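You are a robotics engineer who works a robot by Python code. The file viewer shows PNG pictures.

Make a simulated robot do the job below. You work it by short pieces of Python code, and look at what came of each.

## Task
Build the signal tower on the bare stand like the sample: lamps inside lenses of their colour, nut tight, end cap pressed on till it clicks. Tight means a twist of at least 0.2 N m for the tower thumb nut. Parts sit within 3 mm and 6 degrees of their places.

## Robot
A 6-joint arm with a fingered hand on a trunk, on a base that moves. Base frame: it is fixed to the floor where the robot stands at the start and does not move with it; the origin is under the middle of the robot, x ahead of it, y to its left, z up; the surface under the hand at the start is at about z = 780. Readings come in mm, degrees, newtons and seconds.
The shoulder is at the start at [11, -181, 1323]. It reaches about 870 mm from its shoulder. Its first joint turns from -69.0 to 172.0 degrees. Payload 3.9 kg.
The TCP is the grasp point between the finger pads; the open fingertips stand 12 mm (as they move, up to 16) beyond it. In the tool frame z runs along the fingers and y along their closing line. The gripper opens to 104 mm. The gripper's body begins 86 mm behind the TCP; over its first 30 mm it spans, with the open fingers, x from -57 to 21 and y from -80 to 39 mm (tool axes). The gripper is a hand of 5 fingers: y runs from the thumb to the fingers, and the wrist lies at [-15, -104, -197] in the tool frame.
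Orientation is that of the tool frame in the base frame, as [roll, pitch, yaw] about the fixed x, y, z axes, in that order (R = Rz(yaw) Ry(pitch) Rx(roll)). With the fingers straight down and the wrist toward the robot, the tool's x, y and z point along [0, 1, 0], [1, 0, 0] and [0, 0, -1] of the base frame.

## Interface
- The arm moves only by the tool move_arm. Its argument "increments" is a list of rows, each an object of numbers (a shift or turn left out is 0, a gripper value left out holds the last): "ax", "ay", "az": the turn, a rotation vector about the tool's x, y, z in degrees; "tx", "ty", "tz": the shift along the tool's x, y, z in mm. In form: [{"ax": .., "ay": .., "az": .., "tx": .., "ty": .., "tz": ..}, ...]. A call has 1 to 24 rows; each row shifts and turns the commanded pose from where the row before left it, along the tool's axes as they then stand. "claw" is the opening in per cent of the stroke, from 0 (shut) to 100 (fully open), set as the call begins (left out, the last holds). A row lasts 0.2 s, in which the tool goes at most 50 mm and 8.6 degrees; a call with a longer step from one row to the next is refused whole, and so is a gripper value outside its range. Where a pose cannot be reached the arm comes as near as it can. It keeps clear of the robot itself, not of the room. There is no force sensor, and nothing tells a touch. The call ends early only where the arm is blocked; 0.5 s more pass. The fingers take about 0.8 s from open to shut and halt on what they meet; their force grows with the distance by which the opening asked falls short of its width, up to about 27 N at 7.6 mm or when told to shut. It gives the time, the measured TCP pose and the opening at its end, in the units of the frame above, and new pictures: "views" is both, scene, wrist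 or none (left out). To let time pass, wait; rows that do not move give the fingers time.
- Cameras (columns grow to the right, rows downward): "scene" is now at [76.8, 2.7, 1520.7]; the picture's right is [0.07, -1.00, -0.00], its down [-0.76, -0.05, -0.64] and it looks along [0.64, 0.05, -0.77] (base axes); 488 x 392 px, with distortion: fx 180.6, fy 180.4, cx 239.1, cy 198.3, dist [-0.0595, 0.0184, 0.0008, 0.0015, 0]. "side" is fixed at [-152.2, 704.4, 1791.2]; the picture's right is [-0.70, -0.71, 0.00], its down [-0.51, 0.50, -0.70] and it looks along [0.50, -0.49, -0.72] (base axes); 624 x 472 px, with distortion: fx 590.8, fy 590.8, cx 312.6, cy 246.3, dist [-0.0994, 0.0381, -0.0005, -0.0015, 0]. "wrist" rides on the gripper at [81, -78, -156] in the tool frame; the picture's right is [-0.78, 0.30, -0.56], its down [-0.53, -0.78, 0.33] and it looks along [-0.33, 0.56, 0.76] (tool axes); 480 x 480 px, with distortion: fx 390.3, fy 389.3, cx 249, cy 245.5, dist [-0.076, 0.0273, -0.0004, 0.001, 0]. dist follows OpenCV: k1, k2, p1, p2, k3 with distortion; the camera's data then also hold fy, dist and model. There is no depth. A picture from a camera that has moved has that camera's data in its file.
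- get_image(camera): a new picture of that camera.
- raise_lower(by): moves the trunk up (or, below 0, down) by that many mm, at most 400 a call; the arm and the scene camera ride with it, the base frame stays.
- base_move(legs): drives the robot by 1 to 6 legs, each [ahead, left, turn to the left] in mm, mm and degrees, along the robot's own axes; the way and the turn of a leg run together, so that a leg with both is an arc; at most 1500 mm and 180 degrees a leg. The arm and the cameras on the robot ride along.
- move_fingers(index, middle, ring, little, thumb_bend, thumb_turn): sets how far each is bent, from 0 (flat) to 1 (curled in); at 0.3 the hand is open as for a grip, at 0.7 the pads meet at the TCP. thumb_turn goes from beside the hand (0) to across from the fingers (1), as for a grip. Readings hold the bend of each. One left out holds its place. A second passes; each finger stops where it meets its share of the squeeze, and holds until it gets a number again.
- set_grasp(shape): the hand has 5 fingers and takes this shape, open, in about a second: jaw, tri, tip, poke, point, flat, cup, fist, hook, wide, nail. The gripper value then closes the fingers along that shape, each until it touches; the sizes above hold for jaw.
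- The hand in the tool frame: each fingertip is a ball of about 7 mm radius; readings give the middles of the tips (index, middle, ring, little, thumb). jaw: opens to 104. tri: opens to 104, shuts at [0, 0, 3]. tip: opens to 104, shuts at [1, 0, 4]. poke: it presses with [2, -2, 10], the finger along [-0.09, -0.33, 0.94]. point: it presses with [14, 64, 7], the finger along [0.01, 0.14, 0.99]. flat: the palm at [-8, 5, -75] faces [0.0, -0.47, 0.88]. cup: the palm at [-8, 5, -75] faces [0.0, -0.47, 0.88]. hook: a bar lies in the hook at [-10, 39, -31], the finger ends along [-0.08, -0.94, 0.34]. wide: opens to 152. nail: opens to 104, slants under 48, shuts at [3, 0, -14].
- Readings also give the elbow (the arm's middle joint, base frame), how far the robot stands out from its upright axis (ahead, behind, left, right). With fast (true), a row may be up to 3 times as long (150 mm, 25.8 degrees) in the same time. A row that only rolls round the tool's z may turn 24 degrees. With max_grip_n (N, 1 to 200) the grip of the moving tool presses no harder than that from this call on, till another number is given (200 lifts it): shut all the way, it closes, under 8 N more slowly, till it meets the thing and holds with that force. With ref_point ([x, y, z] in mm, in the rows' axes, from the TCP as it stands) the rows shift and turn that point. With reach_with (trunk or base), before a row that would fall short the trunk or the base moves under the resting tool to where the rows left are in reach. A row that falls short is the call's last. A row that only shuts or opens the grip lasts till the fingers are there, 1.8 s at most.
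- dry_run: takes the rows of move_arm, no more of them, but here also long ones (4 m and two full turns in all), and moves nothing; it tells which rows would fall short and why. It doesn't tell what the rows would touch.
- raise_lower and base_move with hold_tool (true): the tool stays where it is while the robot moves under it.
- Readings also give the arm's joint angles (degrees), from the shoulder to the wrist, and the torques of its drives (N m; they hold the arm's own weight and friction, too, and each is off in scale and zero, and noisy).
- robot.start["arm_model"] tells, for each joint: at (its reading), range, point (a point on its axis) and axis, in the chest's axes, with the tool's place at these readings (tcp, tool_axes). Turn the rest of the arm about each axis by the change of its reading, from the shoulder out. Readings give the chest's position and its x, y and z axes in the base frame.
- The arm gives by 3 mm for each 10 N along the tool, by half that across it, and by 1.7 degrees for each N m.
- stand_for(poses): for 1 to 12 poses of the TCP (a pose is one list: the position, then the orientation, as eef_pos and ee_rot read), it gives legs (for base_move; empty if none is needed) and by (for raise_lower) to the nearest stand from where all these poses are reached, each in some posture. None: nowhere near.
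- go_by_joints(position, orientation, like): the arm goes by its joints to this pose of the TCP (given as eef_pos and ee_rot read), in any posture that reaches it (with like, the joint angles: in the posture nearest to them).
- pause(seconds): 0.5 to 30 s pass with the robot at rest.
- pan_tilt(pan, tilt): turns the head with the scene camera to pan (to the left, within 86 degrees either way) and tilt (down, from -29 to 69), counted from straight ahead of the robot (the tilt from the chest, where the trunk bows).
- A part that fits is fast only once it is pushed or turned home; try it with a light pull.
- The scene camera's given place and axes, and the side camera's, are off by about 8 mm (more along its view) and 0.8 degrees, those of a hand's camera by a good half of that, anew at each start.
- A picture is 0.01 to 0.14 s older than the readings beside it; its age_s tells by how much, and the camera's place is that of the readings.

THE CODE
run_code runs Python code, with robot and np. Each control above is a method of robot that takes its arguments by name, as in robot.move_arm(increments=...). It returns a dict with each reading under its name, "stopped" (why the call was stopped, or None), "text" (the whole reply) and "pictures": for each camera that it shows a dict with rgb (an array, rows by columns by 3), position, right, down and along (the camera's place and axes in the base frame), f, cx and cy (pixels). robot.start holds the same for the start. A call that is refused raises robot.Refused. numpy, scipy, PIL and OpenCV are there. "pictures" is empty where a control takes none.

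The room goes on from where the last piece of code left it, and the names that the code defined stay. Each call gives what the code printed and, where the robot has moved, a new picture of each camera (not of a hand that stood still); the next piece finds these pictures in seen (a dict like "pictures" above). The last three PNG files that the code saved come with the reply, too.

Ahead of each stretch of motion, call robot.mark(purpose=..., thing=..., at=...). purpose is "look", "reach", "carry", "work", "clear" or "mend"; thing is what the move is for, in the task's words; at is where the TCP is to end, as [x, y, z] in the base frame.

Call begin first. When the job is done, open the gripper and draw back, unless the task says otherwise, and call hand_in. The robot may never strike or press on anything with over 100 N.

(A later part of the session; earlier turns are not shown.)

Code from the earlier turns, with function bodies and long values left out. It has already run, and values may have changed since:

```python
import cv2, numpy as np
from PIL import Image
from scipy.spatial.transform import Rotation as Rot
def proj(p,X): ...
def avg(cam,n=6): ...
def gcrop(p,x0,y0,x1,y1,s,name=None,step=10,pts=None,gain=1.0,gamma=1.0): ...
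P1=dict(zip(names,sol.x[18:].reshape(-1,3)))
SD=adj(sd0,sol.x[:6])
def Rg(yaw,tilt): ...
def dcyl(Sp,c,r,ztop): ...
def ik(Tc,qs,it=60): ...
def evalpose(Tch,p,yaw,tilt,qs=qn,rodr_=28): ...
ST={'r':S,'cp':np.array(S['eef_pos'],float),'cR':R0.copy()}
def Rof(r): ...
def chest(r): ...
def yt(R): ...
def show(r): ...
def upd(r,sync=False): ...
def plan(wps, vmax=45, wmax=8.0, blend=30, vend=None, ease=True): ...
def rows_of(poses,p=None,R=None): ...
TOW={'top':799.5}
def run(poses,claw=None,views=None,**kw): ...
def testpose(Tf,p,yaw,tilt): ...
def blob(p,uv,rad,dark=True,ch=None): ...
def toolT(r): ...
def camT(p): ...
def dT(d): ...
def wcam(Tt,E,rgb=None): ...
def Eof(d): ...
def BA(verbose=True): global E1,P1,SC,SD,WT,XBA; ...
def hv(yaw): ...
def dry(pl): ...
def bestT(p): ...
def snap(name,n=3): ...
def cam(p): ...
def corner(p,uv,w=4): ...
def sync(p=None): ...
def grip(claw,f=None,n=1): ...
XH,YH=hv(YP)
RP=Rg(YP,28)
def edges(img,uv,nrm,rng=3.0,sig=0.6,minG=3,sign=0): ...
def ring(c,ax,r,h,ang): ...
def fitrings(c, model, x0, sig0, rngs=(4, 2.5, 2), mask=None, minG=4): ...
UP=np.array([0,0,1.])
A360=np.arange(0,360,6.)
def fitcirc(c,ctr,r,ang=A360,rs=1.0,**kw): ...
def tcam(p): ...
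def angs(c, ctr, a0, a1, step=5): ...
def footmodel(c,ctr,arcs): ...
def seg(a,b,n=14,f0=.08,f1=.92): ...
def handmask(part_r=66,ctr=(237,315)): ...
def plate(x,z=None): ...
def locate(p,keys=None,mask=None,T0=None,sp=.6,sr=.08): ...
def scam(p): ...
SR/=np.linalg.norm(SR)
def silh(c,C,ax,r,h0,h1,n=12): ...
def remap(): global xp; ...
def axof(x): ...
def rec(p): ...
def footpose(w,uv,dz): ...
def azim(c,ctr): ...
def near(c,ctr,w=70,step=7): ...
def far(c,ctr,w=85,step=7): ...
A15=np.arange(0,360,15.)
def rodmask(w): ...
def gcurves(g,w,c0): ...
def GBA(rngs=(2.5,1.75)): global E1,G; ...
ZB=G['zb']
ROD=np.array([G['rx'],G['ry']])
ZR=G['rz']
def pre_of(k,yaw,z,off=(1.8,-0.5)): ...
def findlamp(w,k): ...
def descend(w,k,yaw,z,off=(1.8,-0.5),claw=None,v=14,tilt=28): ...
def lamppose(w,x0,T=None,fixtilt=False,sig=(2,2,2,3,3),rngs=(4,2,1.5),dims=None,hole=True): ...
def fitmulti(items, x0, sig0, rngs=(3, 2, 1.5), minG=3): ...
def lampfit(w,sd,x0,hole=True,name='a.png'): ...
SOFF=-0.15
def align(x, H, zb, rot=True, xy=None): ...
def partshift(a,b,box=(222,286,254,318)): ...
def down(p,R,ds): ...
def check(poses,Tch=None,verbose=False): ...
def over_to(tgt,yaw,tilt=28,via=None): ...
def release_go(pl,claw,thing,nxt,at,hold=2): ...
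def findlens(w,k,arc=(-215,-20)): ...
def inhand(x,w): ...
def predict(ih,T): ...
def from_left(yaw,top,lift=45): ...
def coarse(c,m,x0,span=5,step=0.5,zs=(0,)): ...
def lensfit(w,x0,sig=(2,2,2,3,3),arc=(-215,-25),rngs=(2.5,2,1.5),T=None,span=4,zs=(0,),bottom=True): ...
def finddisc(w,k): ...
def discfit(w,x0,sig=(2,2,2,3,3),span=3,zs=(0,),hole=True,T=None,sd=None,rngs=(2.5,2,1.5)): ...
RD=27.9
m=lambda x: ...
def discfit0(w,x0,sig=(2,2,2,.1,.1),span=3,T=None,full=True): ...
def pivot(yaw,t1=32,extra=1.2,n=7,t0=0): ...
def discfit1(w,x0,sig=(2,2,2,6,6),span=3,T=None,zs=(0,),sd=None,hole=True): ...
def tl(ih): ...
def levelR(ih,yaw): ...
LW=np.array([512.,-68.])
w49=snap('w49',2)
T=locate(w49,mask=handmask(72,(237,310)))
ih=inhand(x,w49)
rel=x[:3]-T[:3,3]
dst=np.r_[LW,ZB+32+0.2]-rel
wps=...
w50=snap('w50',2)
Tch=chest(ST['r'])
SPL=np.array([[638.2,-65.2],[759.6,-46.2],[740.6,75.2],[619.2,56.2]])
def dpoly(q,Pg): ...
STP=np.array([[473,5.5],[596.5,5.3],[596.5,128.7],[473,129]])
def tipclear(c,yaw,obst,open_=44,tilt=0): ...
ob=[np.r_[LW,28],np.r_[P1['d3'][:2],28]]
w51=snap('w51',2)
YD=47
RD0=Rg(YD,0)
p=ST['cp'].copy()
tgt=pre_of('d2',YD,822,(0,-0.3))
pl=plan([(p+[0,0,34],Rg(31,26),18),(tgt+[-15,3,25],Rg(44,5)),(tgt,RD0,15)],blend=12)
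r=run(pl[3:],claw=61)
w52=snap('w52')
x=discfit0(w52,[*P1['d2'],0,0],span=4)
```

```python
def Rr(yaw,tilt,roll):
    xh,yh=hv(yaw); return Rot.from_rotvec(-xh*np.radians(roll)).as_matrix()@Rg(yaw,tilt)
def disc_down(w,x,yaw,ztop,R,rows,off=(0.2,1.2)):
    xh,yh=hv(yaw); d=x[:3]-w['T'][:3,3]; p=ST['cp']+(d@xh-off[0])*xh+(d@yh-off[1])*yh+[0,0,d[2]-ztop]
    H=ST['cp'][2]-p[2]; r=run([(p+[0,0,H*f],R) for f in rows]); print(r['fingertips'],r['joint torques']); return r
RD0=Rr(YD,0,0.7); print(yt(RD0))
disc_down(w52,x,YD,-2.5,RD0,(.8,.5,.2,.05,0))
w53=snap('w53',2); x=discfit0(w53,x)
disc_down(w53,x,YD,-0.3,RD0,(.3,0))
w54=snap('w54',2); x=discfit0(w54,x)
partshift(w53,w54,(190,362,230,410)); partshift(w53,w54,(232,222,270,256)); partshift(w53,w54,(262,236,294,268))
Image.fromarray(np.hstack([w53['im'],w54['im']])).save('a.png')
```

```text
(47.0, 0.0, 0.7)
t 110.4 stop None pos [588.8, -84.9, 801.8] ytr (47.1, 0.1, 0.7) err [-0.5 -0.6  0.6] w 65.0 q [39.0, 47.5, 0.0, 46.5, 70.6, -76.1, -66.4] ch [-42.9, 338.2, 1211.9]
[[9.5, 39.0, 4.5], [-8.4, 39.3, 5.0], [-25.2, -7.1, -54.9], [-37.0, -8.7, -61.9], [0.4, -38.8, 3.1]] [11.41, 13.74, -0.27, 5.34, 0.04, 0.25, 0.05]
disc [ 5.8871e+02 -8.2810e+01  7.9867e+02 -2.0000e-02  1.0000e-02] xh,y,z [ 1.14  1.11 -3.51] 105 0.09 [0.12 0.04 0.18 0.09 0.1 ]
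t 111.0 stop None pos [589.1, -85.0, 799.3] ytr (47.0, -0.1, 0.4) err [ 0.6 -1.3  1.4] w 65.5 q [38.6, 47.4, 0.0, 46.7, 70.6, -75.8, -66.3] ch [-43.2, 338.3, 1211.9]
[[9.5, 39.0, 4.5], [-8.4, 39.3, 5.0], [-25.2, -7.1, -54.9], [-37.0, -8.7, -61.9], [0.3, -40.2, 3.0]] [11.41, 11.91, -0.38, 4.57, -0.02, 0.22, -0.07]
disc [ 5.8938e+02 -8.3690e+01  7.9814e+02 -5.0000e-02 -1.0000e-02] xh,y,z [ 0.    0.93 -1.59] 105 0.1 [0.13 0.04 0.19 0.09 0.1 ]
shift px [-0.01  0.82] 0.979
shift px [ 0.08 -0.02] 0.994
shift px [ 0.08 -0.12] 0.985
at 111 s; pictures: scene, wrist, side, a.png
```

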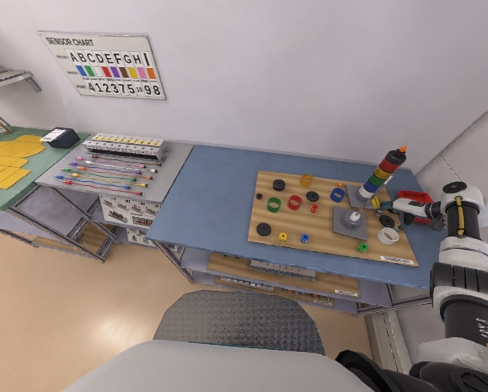

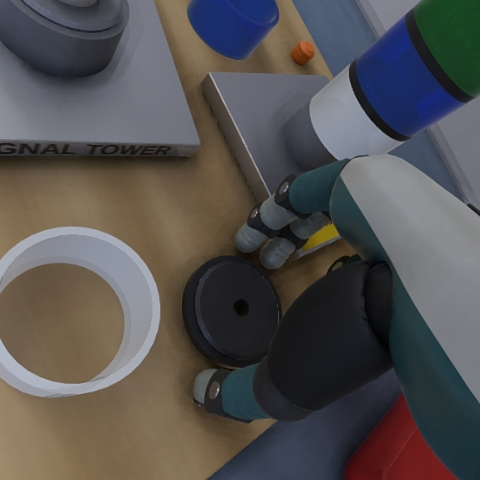

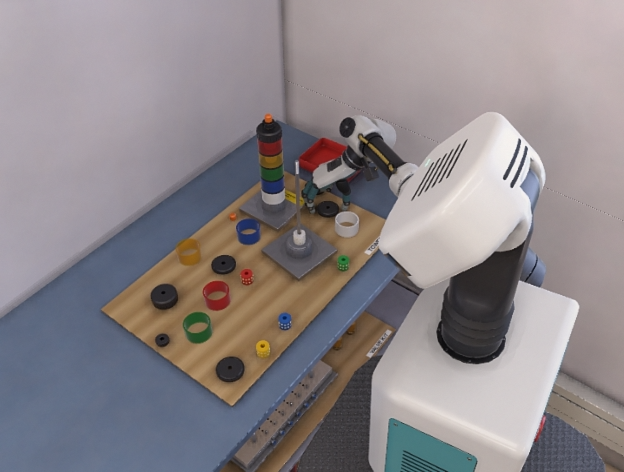

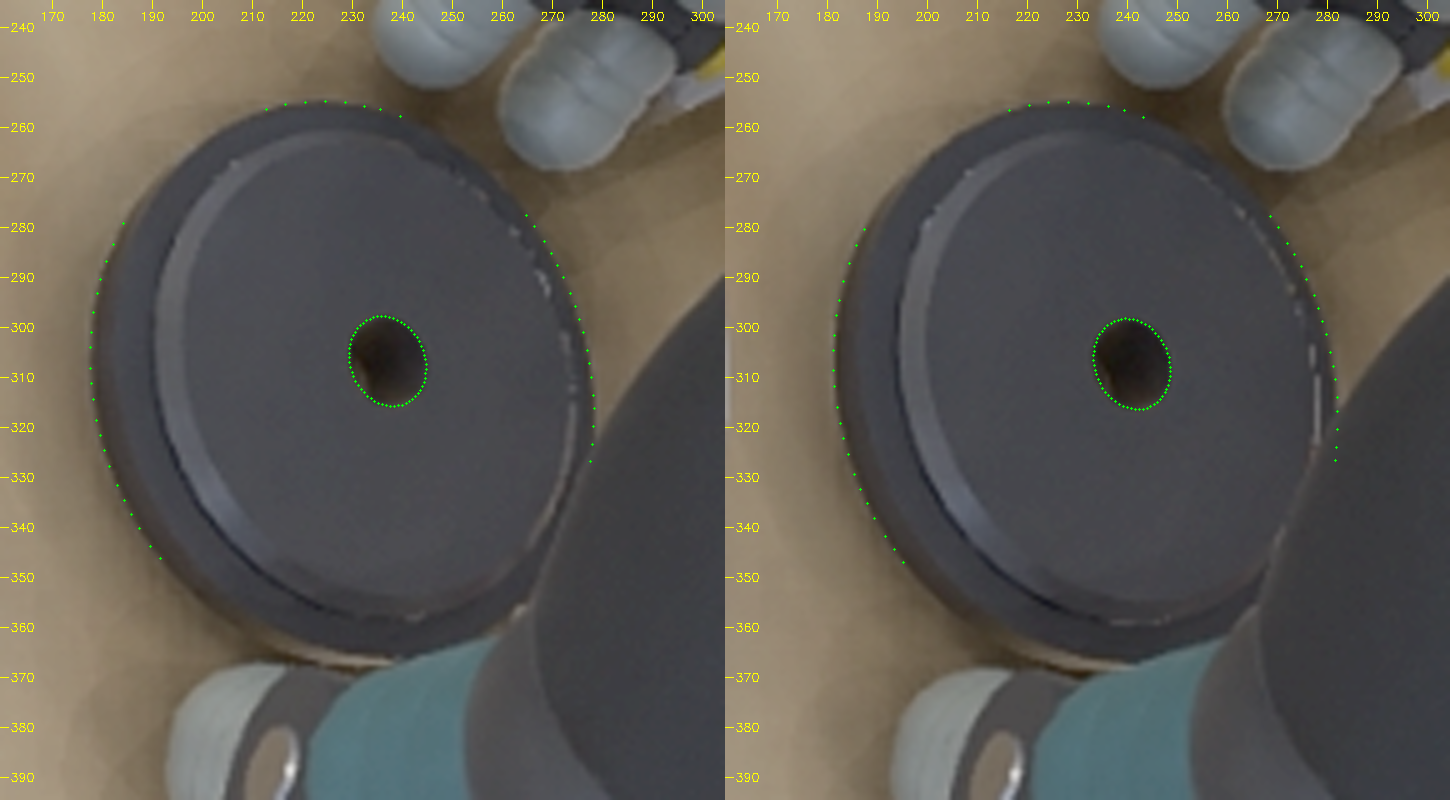

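```python
RD0=Rr(YD,0,0.0); r=run([(ST['cp']+[0,0,0.7],RD0)]); print(r['fingertips'])
r=grip(0,5,n=2); w55=snap('w55',2); xa=discfit0(w55,x,sig=(2,2,2,3,3)); ihd=inhand(xa,w55); print(tl(ihd))
Image.fromarray(w55['im']).save('a.png')
```

```text
t 111.4 stop None pos [589.5, -84.2, 800.5] ytr (47.1, -0.1, -0.2) err [ 1.  -0.5  1.9] w 62.0 q [39.4, 47.0, 0.0, 46.2, 69.3, -76.1, -66.3] ch [-42.6, 338.1, 1211.8]
[[9.5, 39.0, 4.5], [-9.2, 37.8, 3.6], [-25.2, -7.1, -54.9], [-37.0, -8.7, -61.9], [0.3, -40.2, 3.0]]
t 112.8 stop None pos [589.1, -84.6, 800.1] ytr (46.9, 0.0, -0.3) err [ 0.6 -0.9  1.5] w 50.5 q [39.3, 47.0, 0.0, 46.3, 69.2, -76.1, -66.3] ch [-42.6, 338.0, 1211.8]
[0.5, 0.51, 0.98, 0.99, 0.51, 1.0] [[8.9, 33.0, 4.1], [-8.3, 32.9, 3.5], [-25.3, -6.8, -59.0], [-35.9, -8.3, -65.2], [0.1, -32.6, 2.5]]
disc [ 5.8936e+02 -8.2820e+01  7.9773e+02 -3.6000e-01 -8.7000e-01] xh,y,z [ 0.77  1.51 -1.18] 102 0.12 [0.18 0.05 0.28 0.23 0.31]
(array([0.77, 1.52, 1.18]), array([-0.35, -1.18]))
at 113 s; pictures: scene, wrist, side, a.png
```

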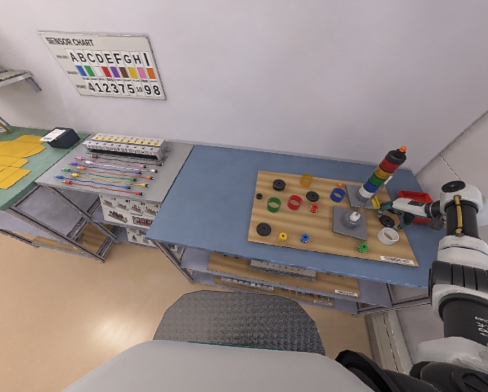

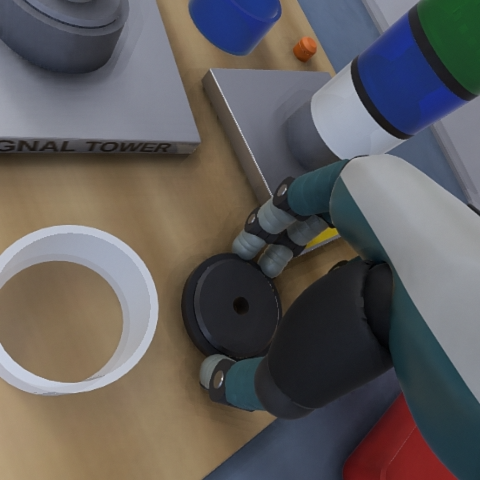

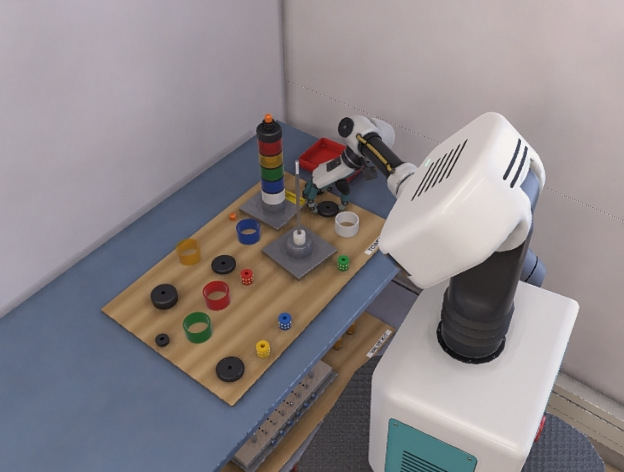

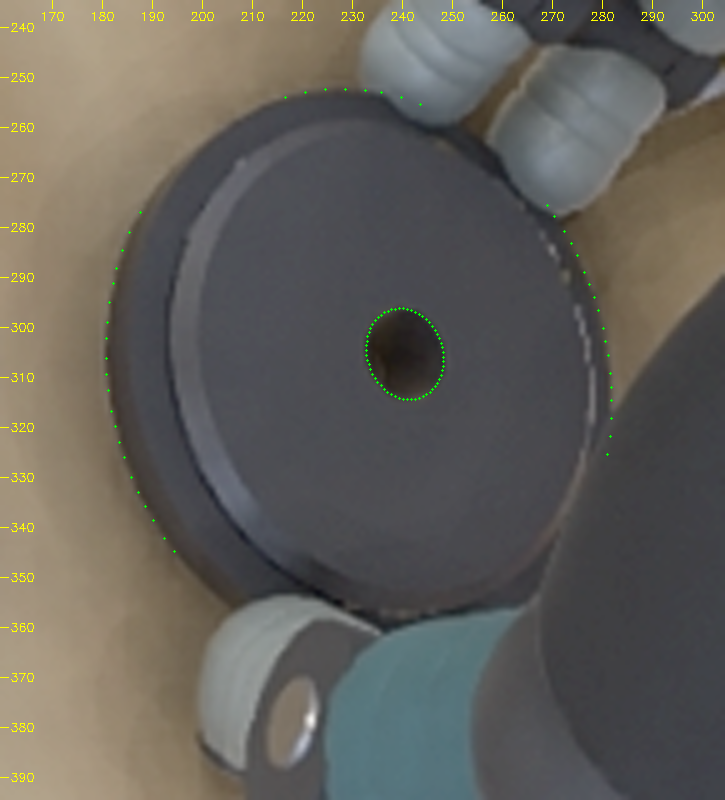

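```python
def standfit(w,ctr,T=None,top=True,span=3,aw=(-55,55)):
    T=w.get('TL',w['T']) if T is None else T; c=wcam(T,E1,w['rgb']); ctr=np.array(ctr,float); a0=azim(c,ctr); An=a0+np.arange(aw[0],aw[1]+.1,5)
    def m(x):
        C=np.r_[x[:2],ctr[2]]; L=[ring(C,UP,27.9,-32,An)]
        return L+([ring(C,UP,27.9,0,far(c,ctr,85,5)),ring(C,UP,24.9,0,A15)] if top else [])
    x0=coarse(c,m,ctr,span); x,i=fitrings(c,m,x0[:2],[4,4],rngs=(2.5,1.5),minG=2.5); print('lens at',x.round(2),(x-ctr[:2]).round(2),i['n'],round(i['med'],2),i['sd'].round(2)); w['sp']=i['fit']; return x
P1['lensW'][:2]=standfit(w52,P1['lensW'])
robot.mark(purpose='carry',thing='black divider disc onto the white lens',at=[*map(float,P1['lensW'][:2]),829.5])
RL0=Rr(52,0,0.6); p=ST['cp'].copy(); hov=np.r_[P1['lensW'][:2],ZB+40+8]-RL0@ihd[0]
pl=plan([(p+[0,0,44],RD0,14),(hov+[8,-2,7],RL0,20),(hov,RL0,8)],blend=10); check(pl); dry(pl)
r=run(pl); print(r['fingertips'])
w56=snap('w56'); x=discfit0(w56,predict(ihd,w56['T']),sig=(2,2,2,3,3)); print(tl(inhand(x,w56))); L=standfit(w56,P1['lensW'],top=False); print('disc-lens',x[:2]-11*axof(x)[:2]-L,x[2]-ZB-40)
gcrop(w56,130,220,320,410,6,'a.png',gamma=.7,pts=w56['sp'])
```

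```text
lens at [512.79 -68.22] [0.86 0.6 ] 64 0.21 [0.03 0.03]
rows 8 ikerr 0.0 margin/rod/tower/sample/armz [ 36.  74.  59.  42. 949.] q2 47.0 68.0 dqmax 8.0 qend [  5.  68.   0.  80.  97. -63. -54.]
t 114.9 stop None pos [513.4, -68.9, 839.2] ytr (51.6, -0.2, 0.2) err [0.9 1.  1.7] w 49.7 q [4.1, 68.7, 0.0, 81.9, 97.1, -62.6, -52.2] ch [-43.3, 337.5, 1210.2]
[[9.1, 31.7, 4.3], [-9.1, 31.9, 4.1], [-24.9, -4.4, -64.6], [-36.9, -5.4, -69.1], [0.4, -33.1, 3.4]]
disc [ 5.1328e+02 -6.7480e+01  8.3732e+02  4.6000e-01 -1.4800e+00] xh,y,z [ 0.68  1.26 -1.72] 98 0.12 [0.19 0.05 0.3  0.22 0.33]
(array([0.69, 1.25, 1.73]), array([-1.44, -0.67]))
lens at [511.64 -67.45] [-1.14  0.77] 23 0.05 [0.05 0.07]
disc-lens [1.54222825 0.25701365] 8.976328416970318
at 115 s; pictures: scene, wrist, side, a.png
```

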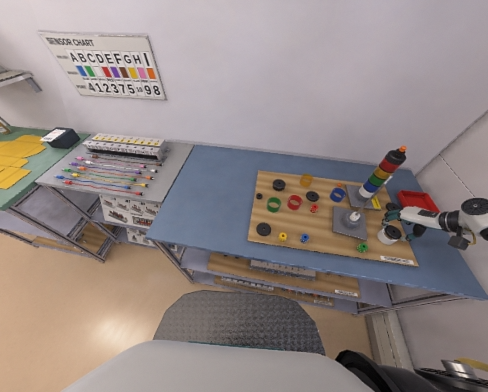

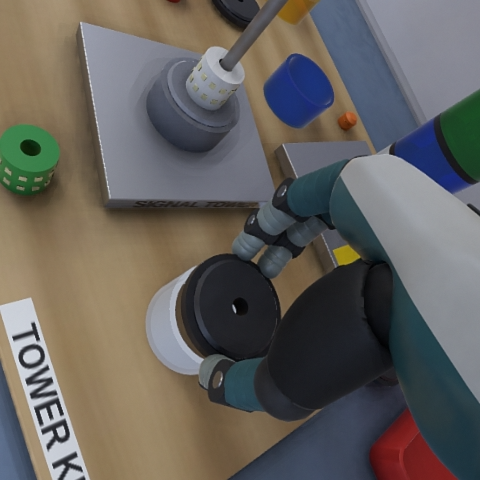

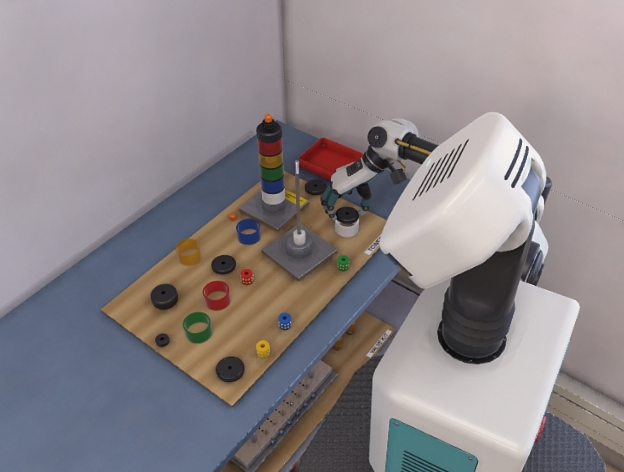

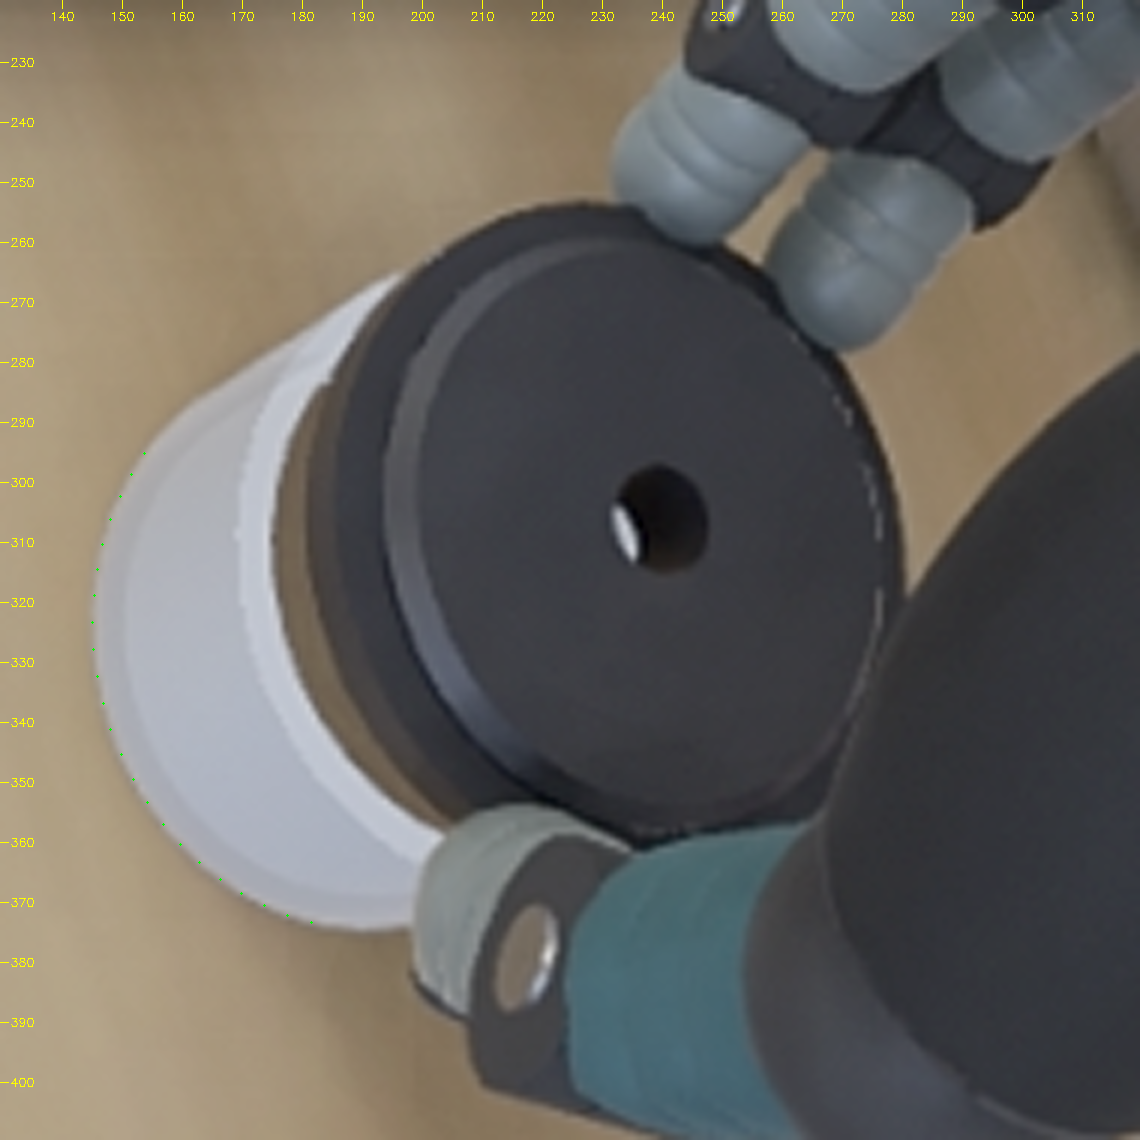

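```python
def standfit2(w,ctr,T=None,span=3):
    T=w.get('TL',w['T']) if T is None else T; c=wcam(T,E1,w['rgb']); ctr=np.array(ctr,float); Ab=angs(c,ctr,88,215,4); At=angs(c,ctr,125,200,4); Ai=angs(c,ctr,135,190,4)
    def m(x): return [ring(x[:3],UP,27.9,-32,Ab),ring(x[:3],UP,27.9,0,At),ring(x[:3],UP,24.9,0,Ai),silh(c,x[:3],UP,27.9,-28,-8,8)[int(proj(c,silh(c,ctr,UP,27.9,-28,-8,8)[1])[0,1]<proj(c,silh(c,ctr,UP,27.9,-28,-8,8)[0])[0,1])]]
    x0=coarse(c,m,ctr,span); x,i=fitrings(c,m,x0,[3,3,.8],rngs=(2.5,1.5),minG=2.5); print('lens at',x.round(2),(x-ctr).round(2),i['n'],round(i['med'],2),i['sd'].round(2)); w['sp']=i['fit']; return x
L=standfit2(w56,[*L,ZB+32]); d=np.r_[L[:2],L[2]-3-0.4]-(x[:3]-11*axof(x)); print(d)
p=ST['cp']+d; R=ST['cR']; run([(p+[0,0,h],R) for h in (7,4.5,2,0)])
w57=snap('w57',2); xs=discfit0(w57,[*L[:2],L[2]+8,0,0],sig=(2,2,2,3,3))
robot.mark(purpose='clear',thing='black divider disc',at=[float(v) for v in ST['cp']]); grip(72)
w58=snap('w58'); xs=discfit0(w58,xs,sig=(2,2,2,3,3)); L=standfit(w58,np.r_[L[:2],xs[2]-8],top=False)
Image.fromarray(np.hstack([gcrop(w,140,230,300,400,5,gamma=.7,pts=w.get('sp')) for w in (w56,w58)])).save('a.png')
sd=avg('side',3); gcrop(sd,315,190,380,245,16,'b.png',gamma=.7)
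```

```text
lens at [511.82 -67.44 819.91] [ 0.18  0.01 -0.44] 66 0.1 [0.19 0.05 0.42]
[-1.36476477 -0.25115203 -9.81708262]
t 116.9 stop None pos [511.7, -70.6, 827.6] ytr (51.6, -0.1, 0.1) err [ 0.6 -0.5 -0.1] w 49.7 q [4.5, 67.0, 0.0, 80.8, 95.7, -62.9, -53.2] ch [-43.6, 337.8, 1210.2]
disc [ 5.1165e+02 -6.8840e+01  8.2683e+02  4.0000e-02 -5.8000e-01] xh,y,z [ 0.43  1.15 -1.16] 97 0.09 [0.18 0.04 0.28 0.21 0.33]
t 118.3 stop None pos [512.3, -68.4, 827.1] ytr (51.6, -0.1, 0.2) err [ 1.2  1.7 -0.6] w 76.5 q [4.6, 66.9, 0.0, 80.7, 95.8, -62.9, -53.3] ch [-43.3, 337.5, 1210.2]
[0.42, 0.41, 0.97, 0.97, 0.39, 0.99] [[8.5, 44.0, 3.2], [-9.1, 45.0, 4.7], [-24.8, -7.6, -58.2], [-37.1, -8.2, -63.2], [0.2, -45.6, 3.5]]
disc [ 5.1196e+02 -6.7990e+01  8.2755e+02  1.1000e-01 -1.8000e-01] xh,y,z [ 0.55  0.77 -0.13] 100 0.09 [0.18 0.05 0.28 0.21 0.28]
lens at [512.   -67.32] [0.18 0.13] 23 0.04 [0.04 0.07]
at 118 s; pictures: scene, wrist, side, a.png, b.png
```

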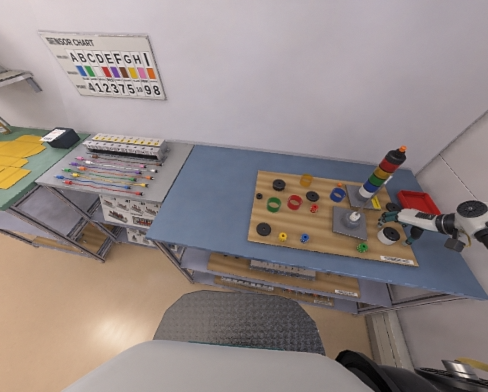

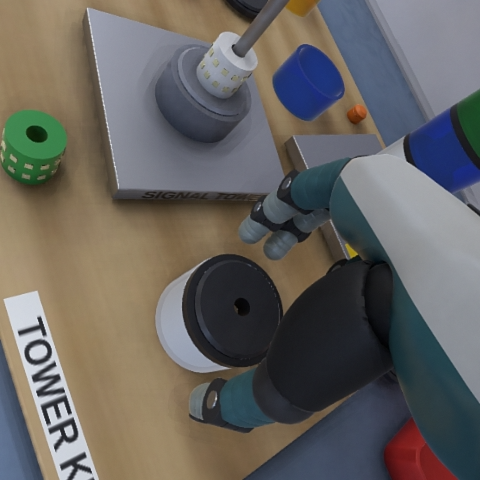

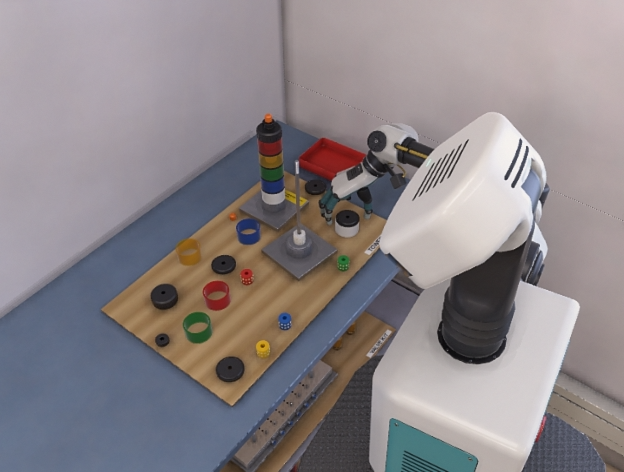

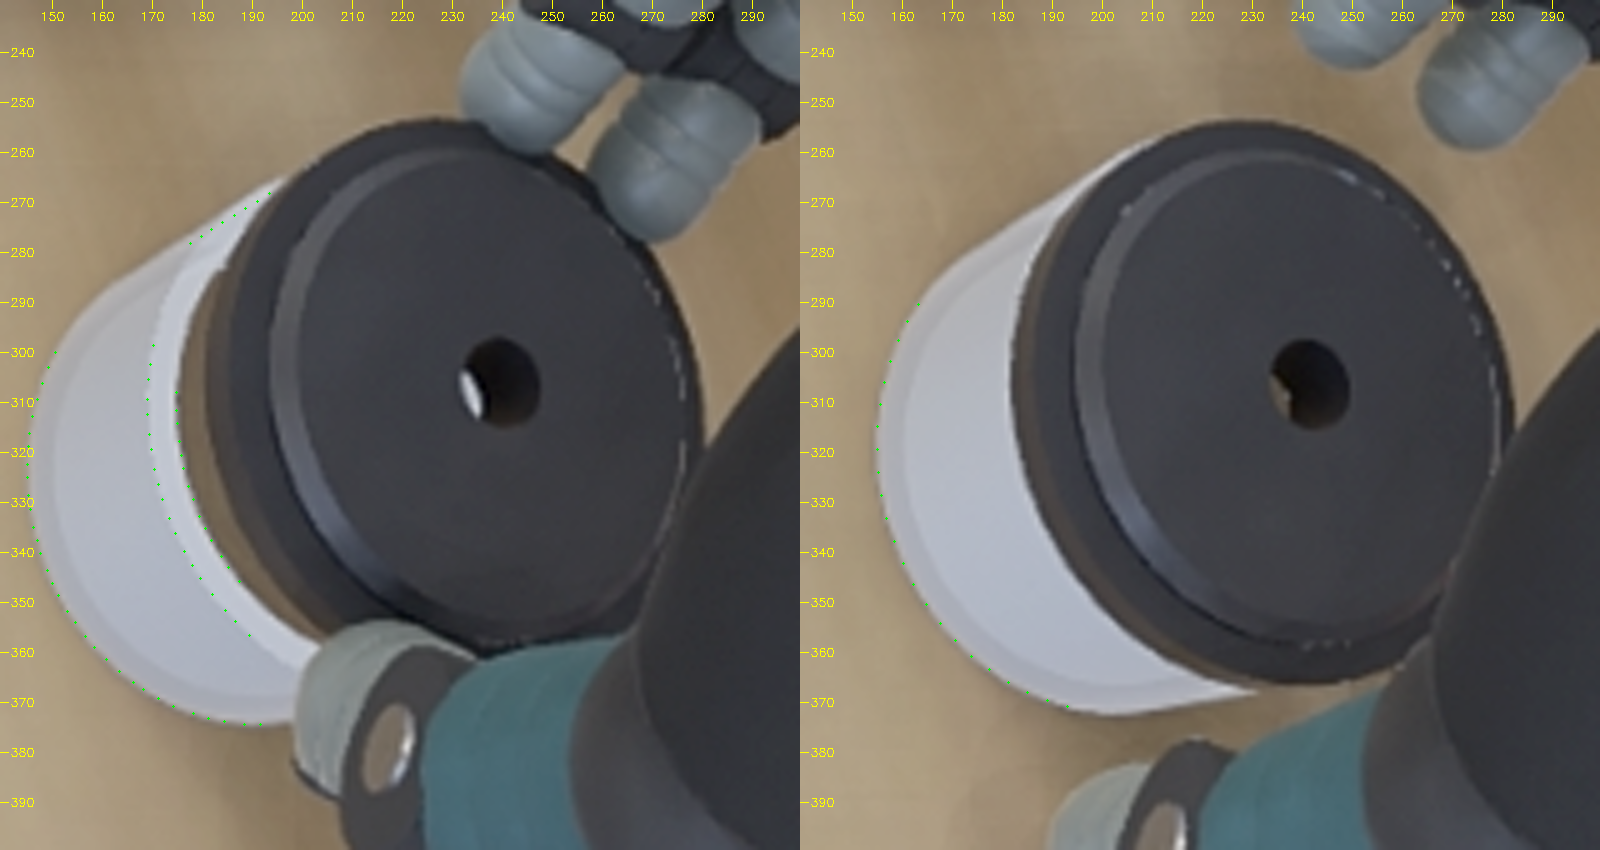

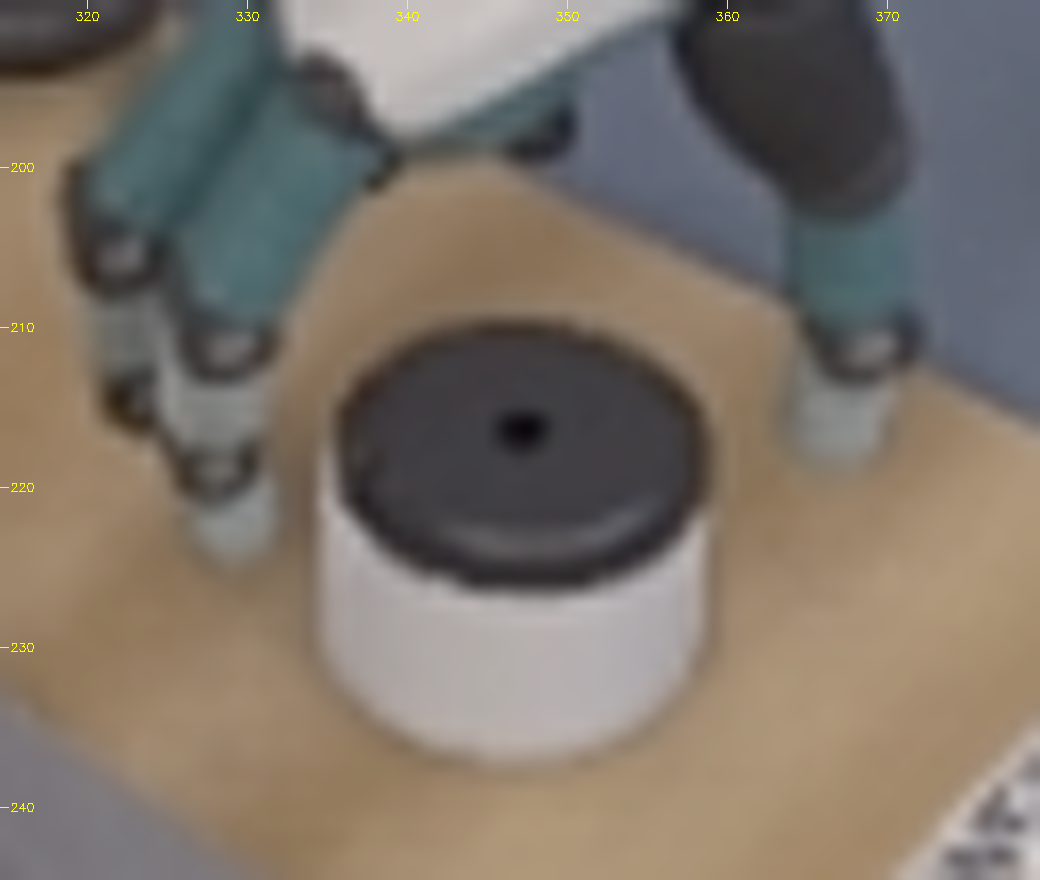

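```python
P1['lensW'][:2]=0.5*(L+xs[:2])
def capfit(w,x0,sig=(2,2,2,3,3),span=3,T=None,zs=(0,),sd=None,hole=True,lens=True):
    # disc riding on a lens, seen at about 28 degrees of hand tilt; x = centre of the disc's top face
    T=w.get('TL',w['T']) if T is None else T; c=wcam(T,E1,w['rgb']); ctr=np.array(x0[:3],float)
    A=angs(c,ctr,-195,-92,4); A2=angs(c,ctr,-62,-20,4); Ab=angs(c,ctr,118,160,4); As=angs(c,ctr,70,235,5)
    def m(x):
        ax=axof(x); C=x[:3]; L=[ring(C,ax,RD,-3,A),ring(C,ax,RD,-3,A2),ring(C,ax,RD,-8,Ab),ring(C,ax,22.5,0,As)]
        return L+([ring(C,ax,4.47,0,A360)] if hole else [])
    x0=coarse(c,m,x0[:5],span,zs=zs); items=[(c,m,.3,1)]
    if sd is not None:
        cs=scam(sd); An=near(cs,ctr,60,5)
        def ms(x):
            ax=axof(x); C=x[:3]+x[5]*np.array(SD['down'])+SOFF*SR; return [ring(C,ax,RD,-8,An),ring(C,ax,RD,-40,An)]
        items.append((cs,ms,.3,.6))
    x,i=fitmulti(items,[*x0,-0.5],[*sig,.7],rngs=(2.5,2,1.5),minG=2); ax=axof(x); b=x[:3]-11*ax; xh,yh=hv(yt(T[:3,:3])[0]); d=x[:3]-T[:3,3]
    print('set',x.round(2),'xh,y,z',np.round([d@xh,d@yh,d[2]],2),i['n'],round(i['med']*.3,2),i['sd'].round(2),'hole bottom-rod',(b-np.r_[ROD,0]).round(2),'tilt xh,y',np.degrees(np.arcsin(ax@xh)).round(2),np.degrees(ax@yh).round(2))
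    w['im']=gcrop(w,160,220,305,380,5,pts=proj(c,np.vstack(m(x))),gamma=.6)
    if sd is not None:
        u=proj(cs,x[:3])[0].astype(int); w['im']=np.hstack([w['im'],gcrop(sd,u[0]-25,u[1]-14,u[0]+25,u[1]+36,16,gamma=.6,pts=proj(cs,np.vstack(ms(x))))])
    return x
tgt=pre_of('lensW',30,809.5,(2.4,0.6))-[0.8,-0.6,0]
robot.mark(purpose='reach',thing='white lens with its disc',at=[float(v) for v in tgt])
pl=plan([(tgt+[0,0,12],Rg(36,21)),(tgt,RP)],vmax=10,wmax=6.5,blend=6); check(pl); dry(pl); run(pl)
w59=snap('w59',2); x=capfit(w59,[*P1['lensW'][:2],ZB+40,0,0]); d=x[:3]-w59['T'][:3,3]
e=(d@XH-2.4)*XH+(d@YH-0.6)*YH
if np.linalg.norm(e)>1.5: run([(ST['cp']+e,RP)])
r=grip(0,5); w60=snap('w60',2); x=capfit(w60,x); ih=inhand(x,w60); print(tl(ih))
Image.fromarray(np.hstack([w59['im'],w60['im']])).save('a.png')
```

```text
rows 7 ikerr 0.0 margin/rod/tower/sample/armz [ 34.  77.  58.  98. 913.] q2 56.0 67.0 dqmax 6.0 qend [ 25.  56.   0.  51.  95. -81. -41.]
t 120.2 stop None pos [512.9, -70.9, 810.2] ytr (30.05, 27.8, -0.09) err [ 1.  -1.5  0.7] w 76.5 q [24.8, 56.2, 0.0, 52.7, 94.8, -80.2, -40.6] ch [-43.0, 337.6, 1210.2]
set [ 5.1179e+02 -6.9750e+01  8.2819e+02 -2.3000e-01  2.1000e-01 -5.0000e-01] xh,y,z [ 2.08 -0.66 17.5 ] 138 0.08 [0.07 0.06 0.19 0.18 0.19 0.7 ] hole bottom-rod [ -22.83 -137.05  817.19] tilt xh,y 0.3 -0.1
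t 122.5 stop None pos [512.3, -68.9, 811.7] ytr (30.09, 28.0, -0.18) err [0.4 0.5 2.2] w 49.8 q [24.1, 56.4, 0.0, 53.5, 95.3, -80.0, -40.1] ch [-43.0, 337.5, 1210.2]
[0.52, 0.52, 1.0, 1.0, 0.49, 1.0] [[8.2, 31.2, 3.4], [-9.4, 30.5, 4.0], [-25.2, -5.7, -62.6], [-35.9, -6.7, -68.5], [0.2, -34.8, 2.7]]
set [ 5.1009e+02 -6.7280e+01  8.2922e+02 -6.5000e-01  3.3000e-01 -5.0000e-01] xh,y,z [ 1.99 -0.68 17.44] 139 0.1 [0.07 0.06 0.19 0.18 0.19 0.7 ] hole bottom-rod [ -24.44 -134.6   818.22] tilt xh,y 0.62 -0.4
(array([  9.96,  -0.72, -14.46]), array([28.65, -0.53]))
at 123 s; pictures: scene, wrist, side, a.png
```

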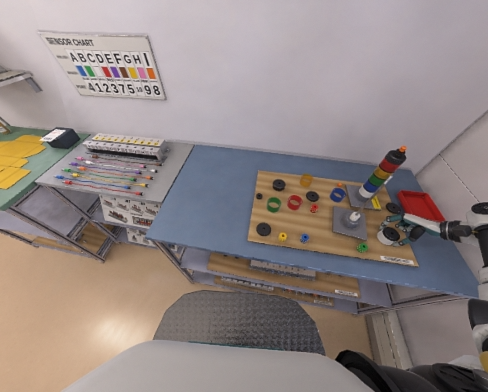

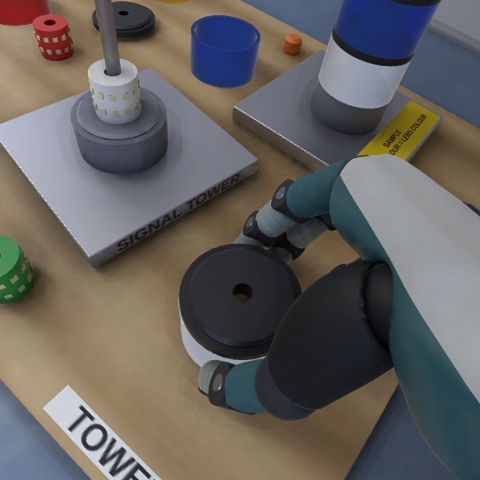

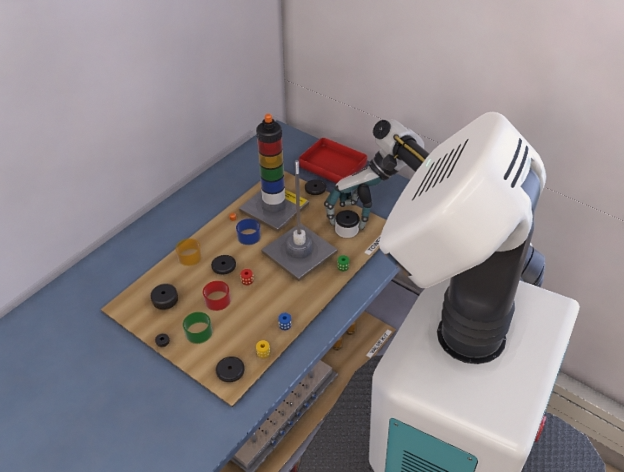

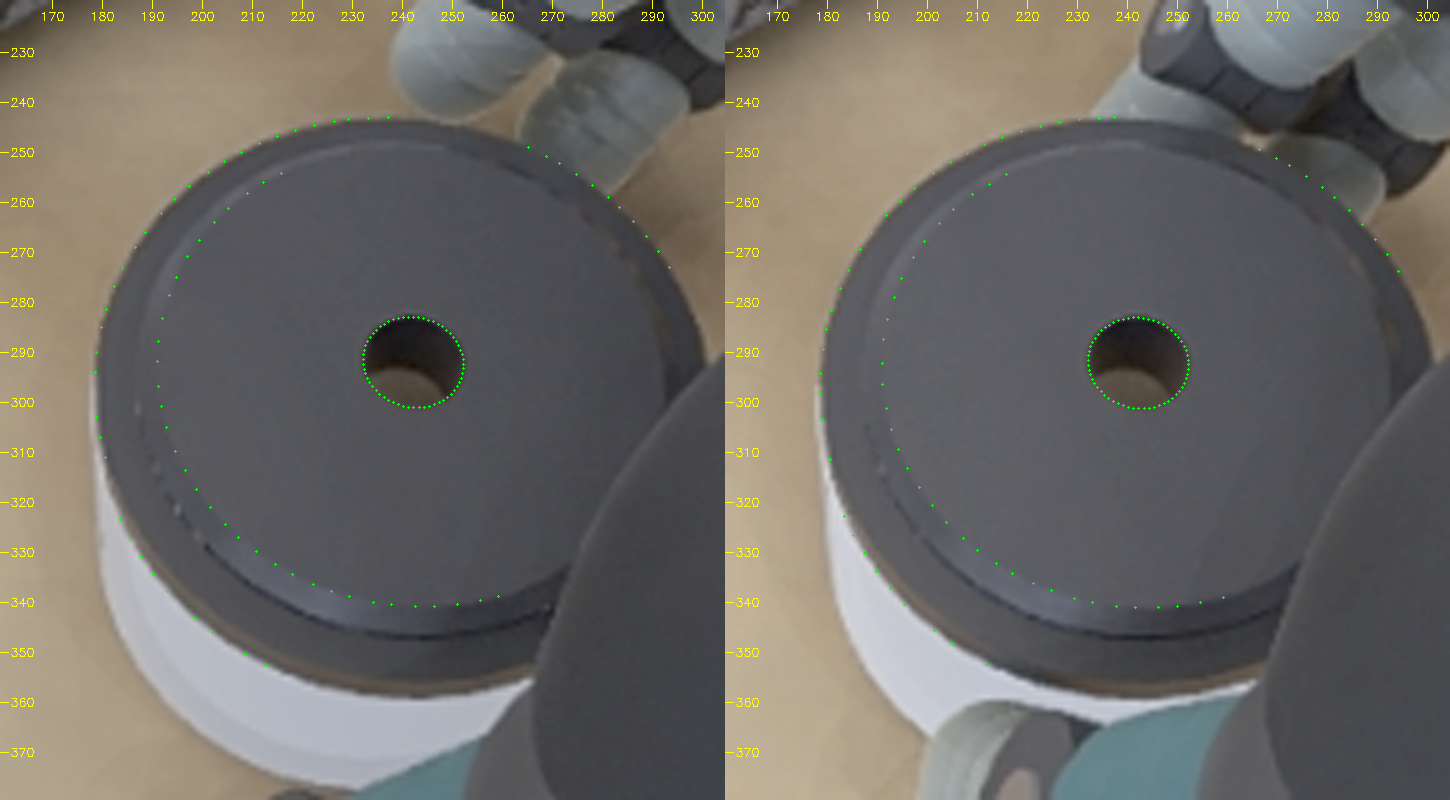

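```python
def hover_set(ih): return np.r_[ROD,ZR+4+11]-RP@ih[0]-[0.4,0.3,0.0]
hov=hover_set(ih); p=ST['cp'].copy(); top=np.r_[hov[:2],1089]
robot.mark(purpose='carry',thing='white lens with its disc onto the rod',at=[float(hov[0]),float(hov[1]),848.8])
wps=[(p+[2,2,35],RP,22),([535,-30,950],RP,42),(top+[11,-56,3],RP,40),(top,RP,28),(hov+[0,0,8],RP,18),(hov,RP,7)]
pl=plan(wps,blend=9); check(pl); dry(pl); print(np.array([q[0] for q in pl]).round()[-9:])
r=run(pl); print(r['fingertips'])
HM=handmask(72,(238,302))
w61=snap('w61'); sd61=avg('side',4); T=locate(w61,mask=HM); rec(w61); x=capfit(w61,predict(ih,T),sd=sd61); x_=capfit(w61,x); capfit(w61,x,sd=sd61); Image.fromarray(w61['im']).save('a.png')
gcrop(w61,222,272,264,314,20,'b.png',gamma=.6,pts=proj(wcam(T,E1),ring(np.r_[ROD,ZR],UP,3,0,A15)))
```

```text
rows 14 ikerr 0.0 margin/rod/tower/sample/armz [ 19.  33.  68.  51. 929.] q2 56.0 67.0 dqmax 6.0 qend [ 32.  66.   0.  94.  97. -85.   5.]
[[ 538.  -20.  985.]
 [ 541.  -10. 1022.]
 [ 544.    0. 1058.]
 [ 546.   12. 1090.]
 [ 541.   38. 1091.]
 [ 537.   62. 1088.]
 [ 536.   66. 1072.]
 [ 536.   66. 1059.]
 [ 536.   66. 1052.]]
t 125.9 stop None pos [537.3, 65.7, 1053.4] ytr (29.95, 28.0, -0.09) err [1.4 0.1 1. ] w 49.7 q [32.2, 65.4, 0.0, 94.3, 96.3, -85.2, 5.6] ch [-42.9, 338.0, 1210.2]
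[[8.2, 31.2, 3.4], [-9.4, 30.5, 4.0], [-24.8, -6.3, -64.5], [-36.1, -5.8, -68.7], [0.2, -34.8, 2.7]]
locate [-1.12 -0.17  0.36  0.04  0.02 -0.1 ] n 257 med 0.06 sd [0.22 0.16 0.18] -> [ 537.66   64.42 1052.94]
bias [ 535.9   65.6 1052.4] [ 1.78 -1.16  0.56] rot [-0.01  0.12  0.09] [10.84, 12.88, -0.02, 2.21, -0.2, 0.58, -0.05]
set [ 5.3623e+02  6.5820e+01  1.0702e+03 -8.5000e-01  7.0000e-02 -9.7000e-01] xh,y,z [ 1.93 -0.54 17.26] 183 0.15 [0.07 0.06 0.19 0.2  0.21 0.18] hole bottom-rod [   1.73   -1.45 1059.21] tilt xh,y 0.48 -0.7
set [ 5.3622e+02  6.5840e+01  1.0702e+03 -1.0400e+00  2.8000e-01 -5.0000e-01] xh,y,z [ 1.95 -0.54 17.26] 133 0.14 [0.07 0.07 0.21 0.21 0.21 0.7 ] hole bottom-rod [   1.75   -1.47 1059.21] tilt xh,y 0.77 -0.76
set [ 5.3623e+02  6.5820e+01  1.0702e+03 -8.5000e-01  7.0000e-02 -9.7000e-01] xh,y,z [ 1.93 -0.54 17.26] 183 0.15 [0.07 0.06 0.19 0.2  0.21 0.18] hole bottom-rod [   1.74   -1.45 1059.2 ] tilt xh,y 0.48 -0.7
at 126 s; pictures: scene, wrist, side, a.png, b.png
```

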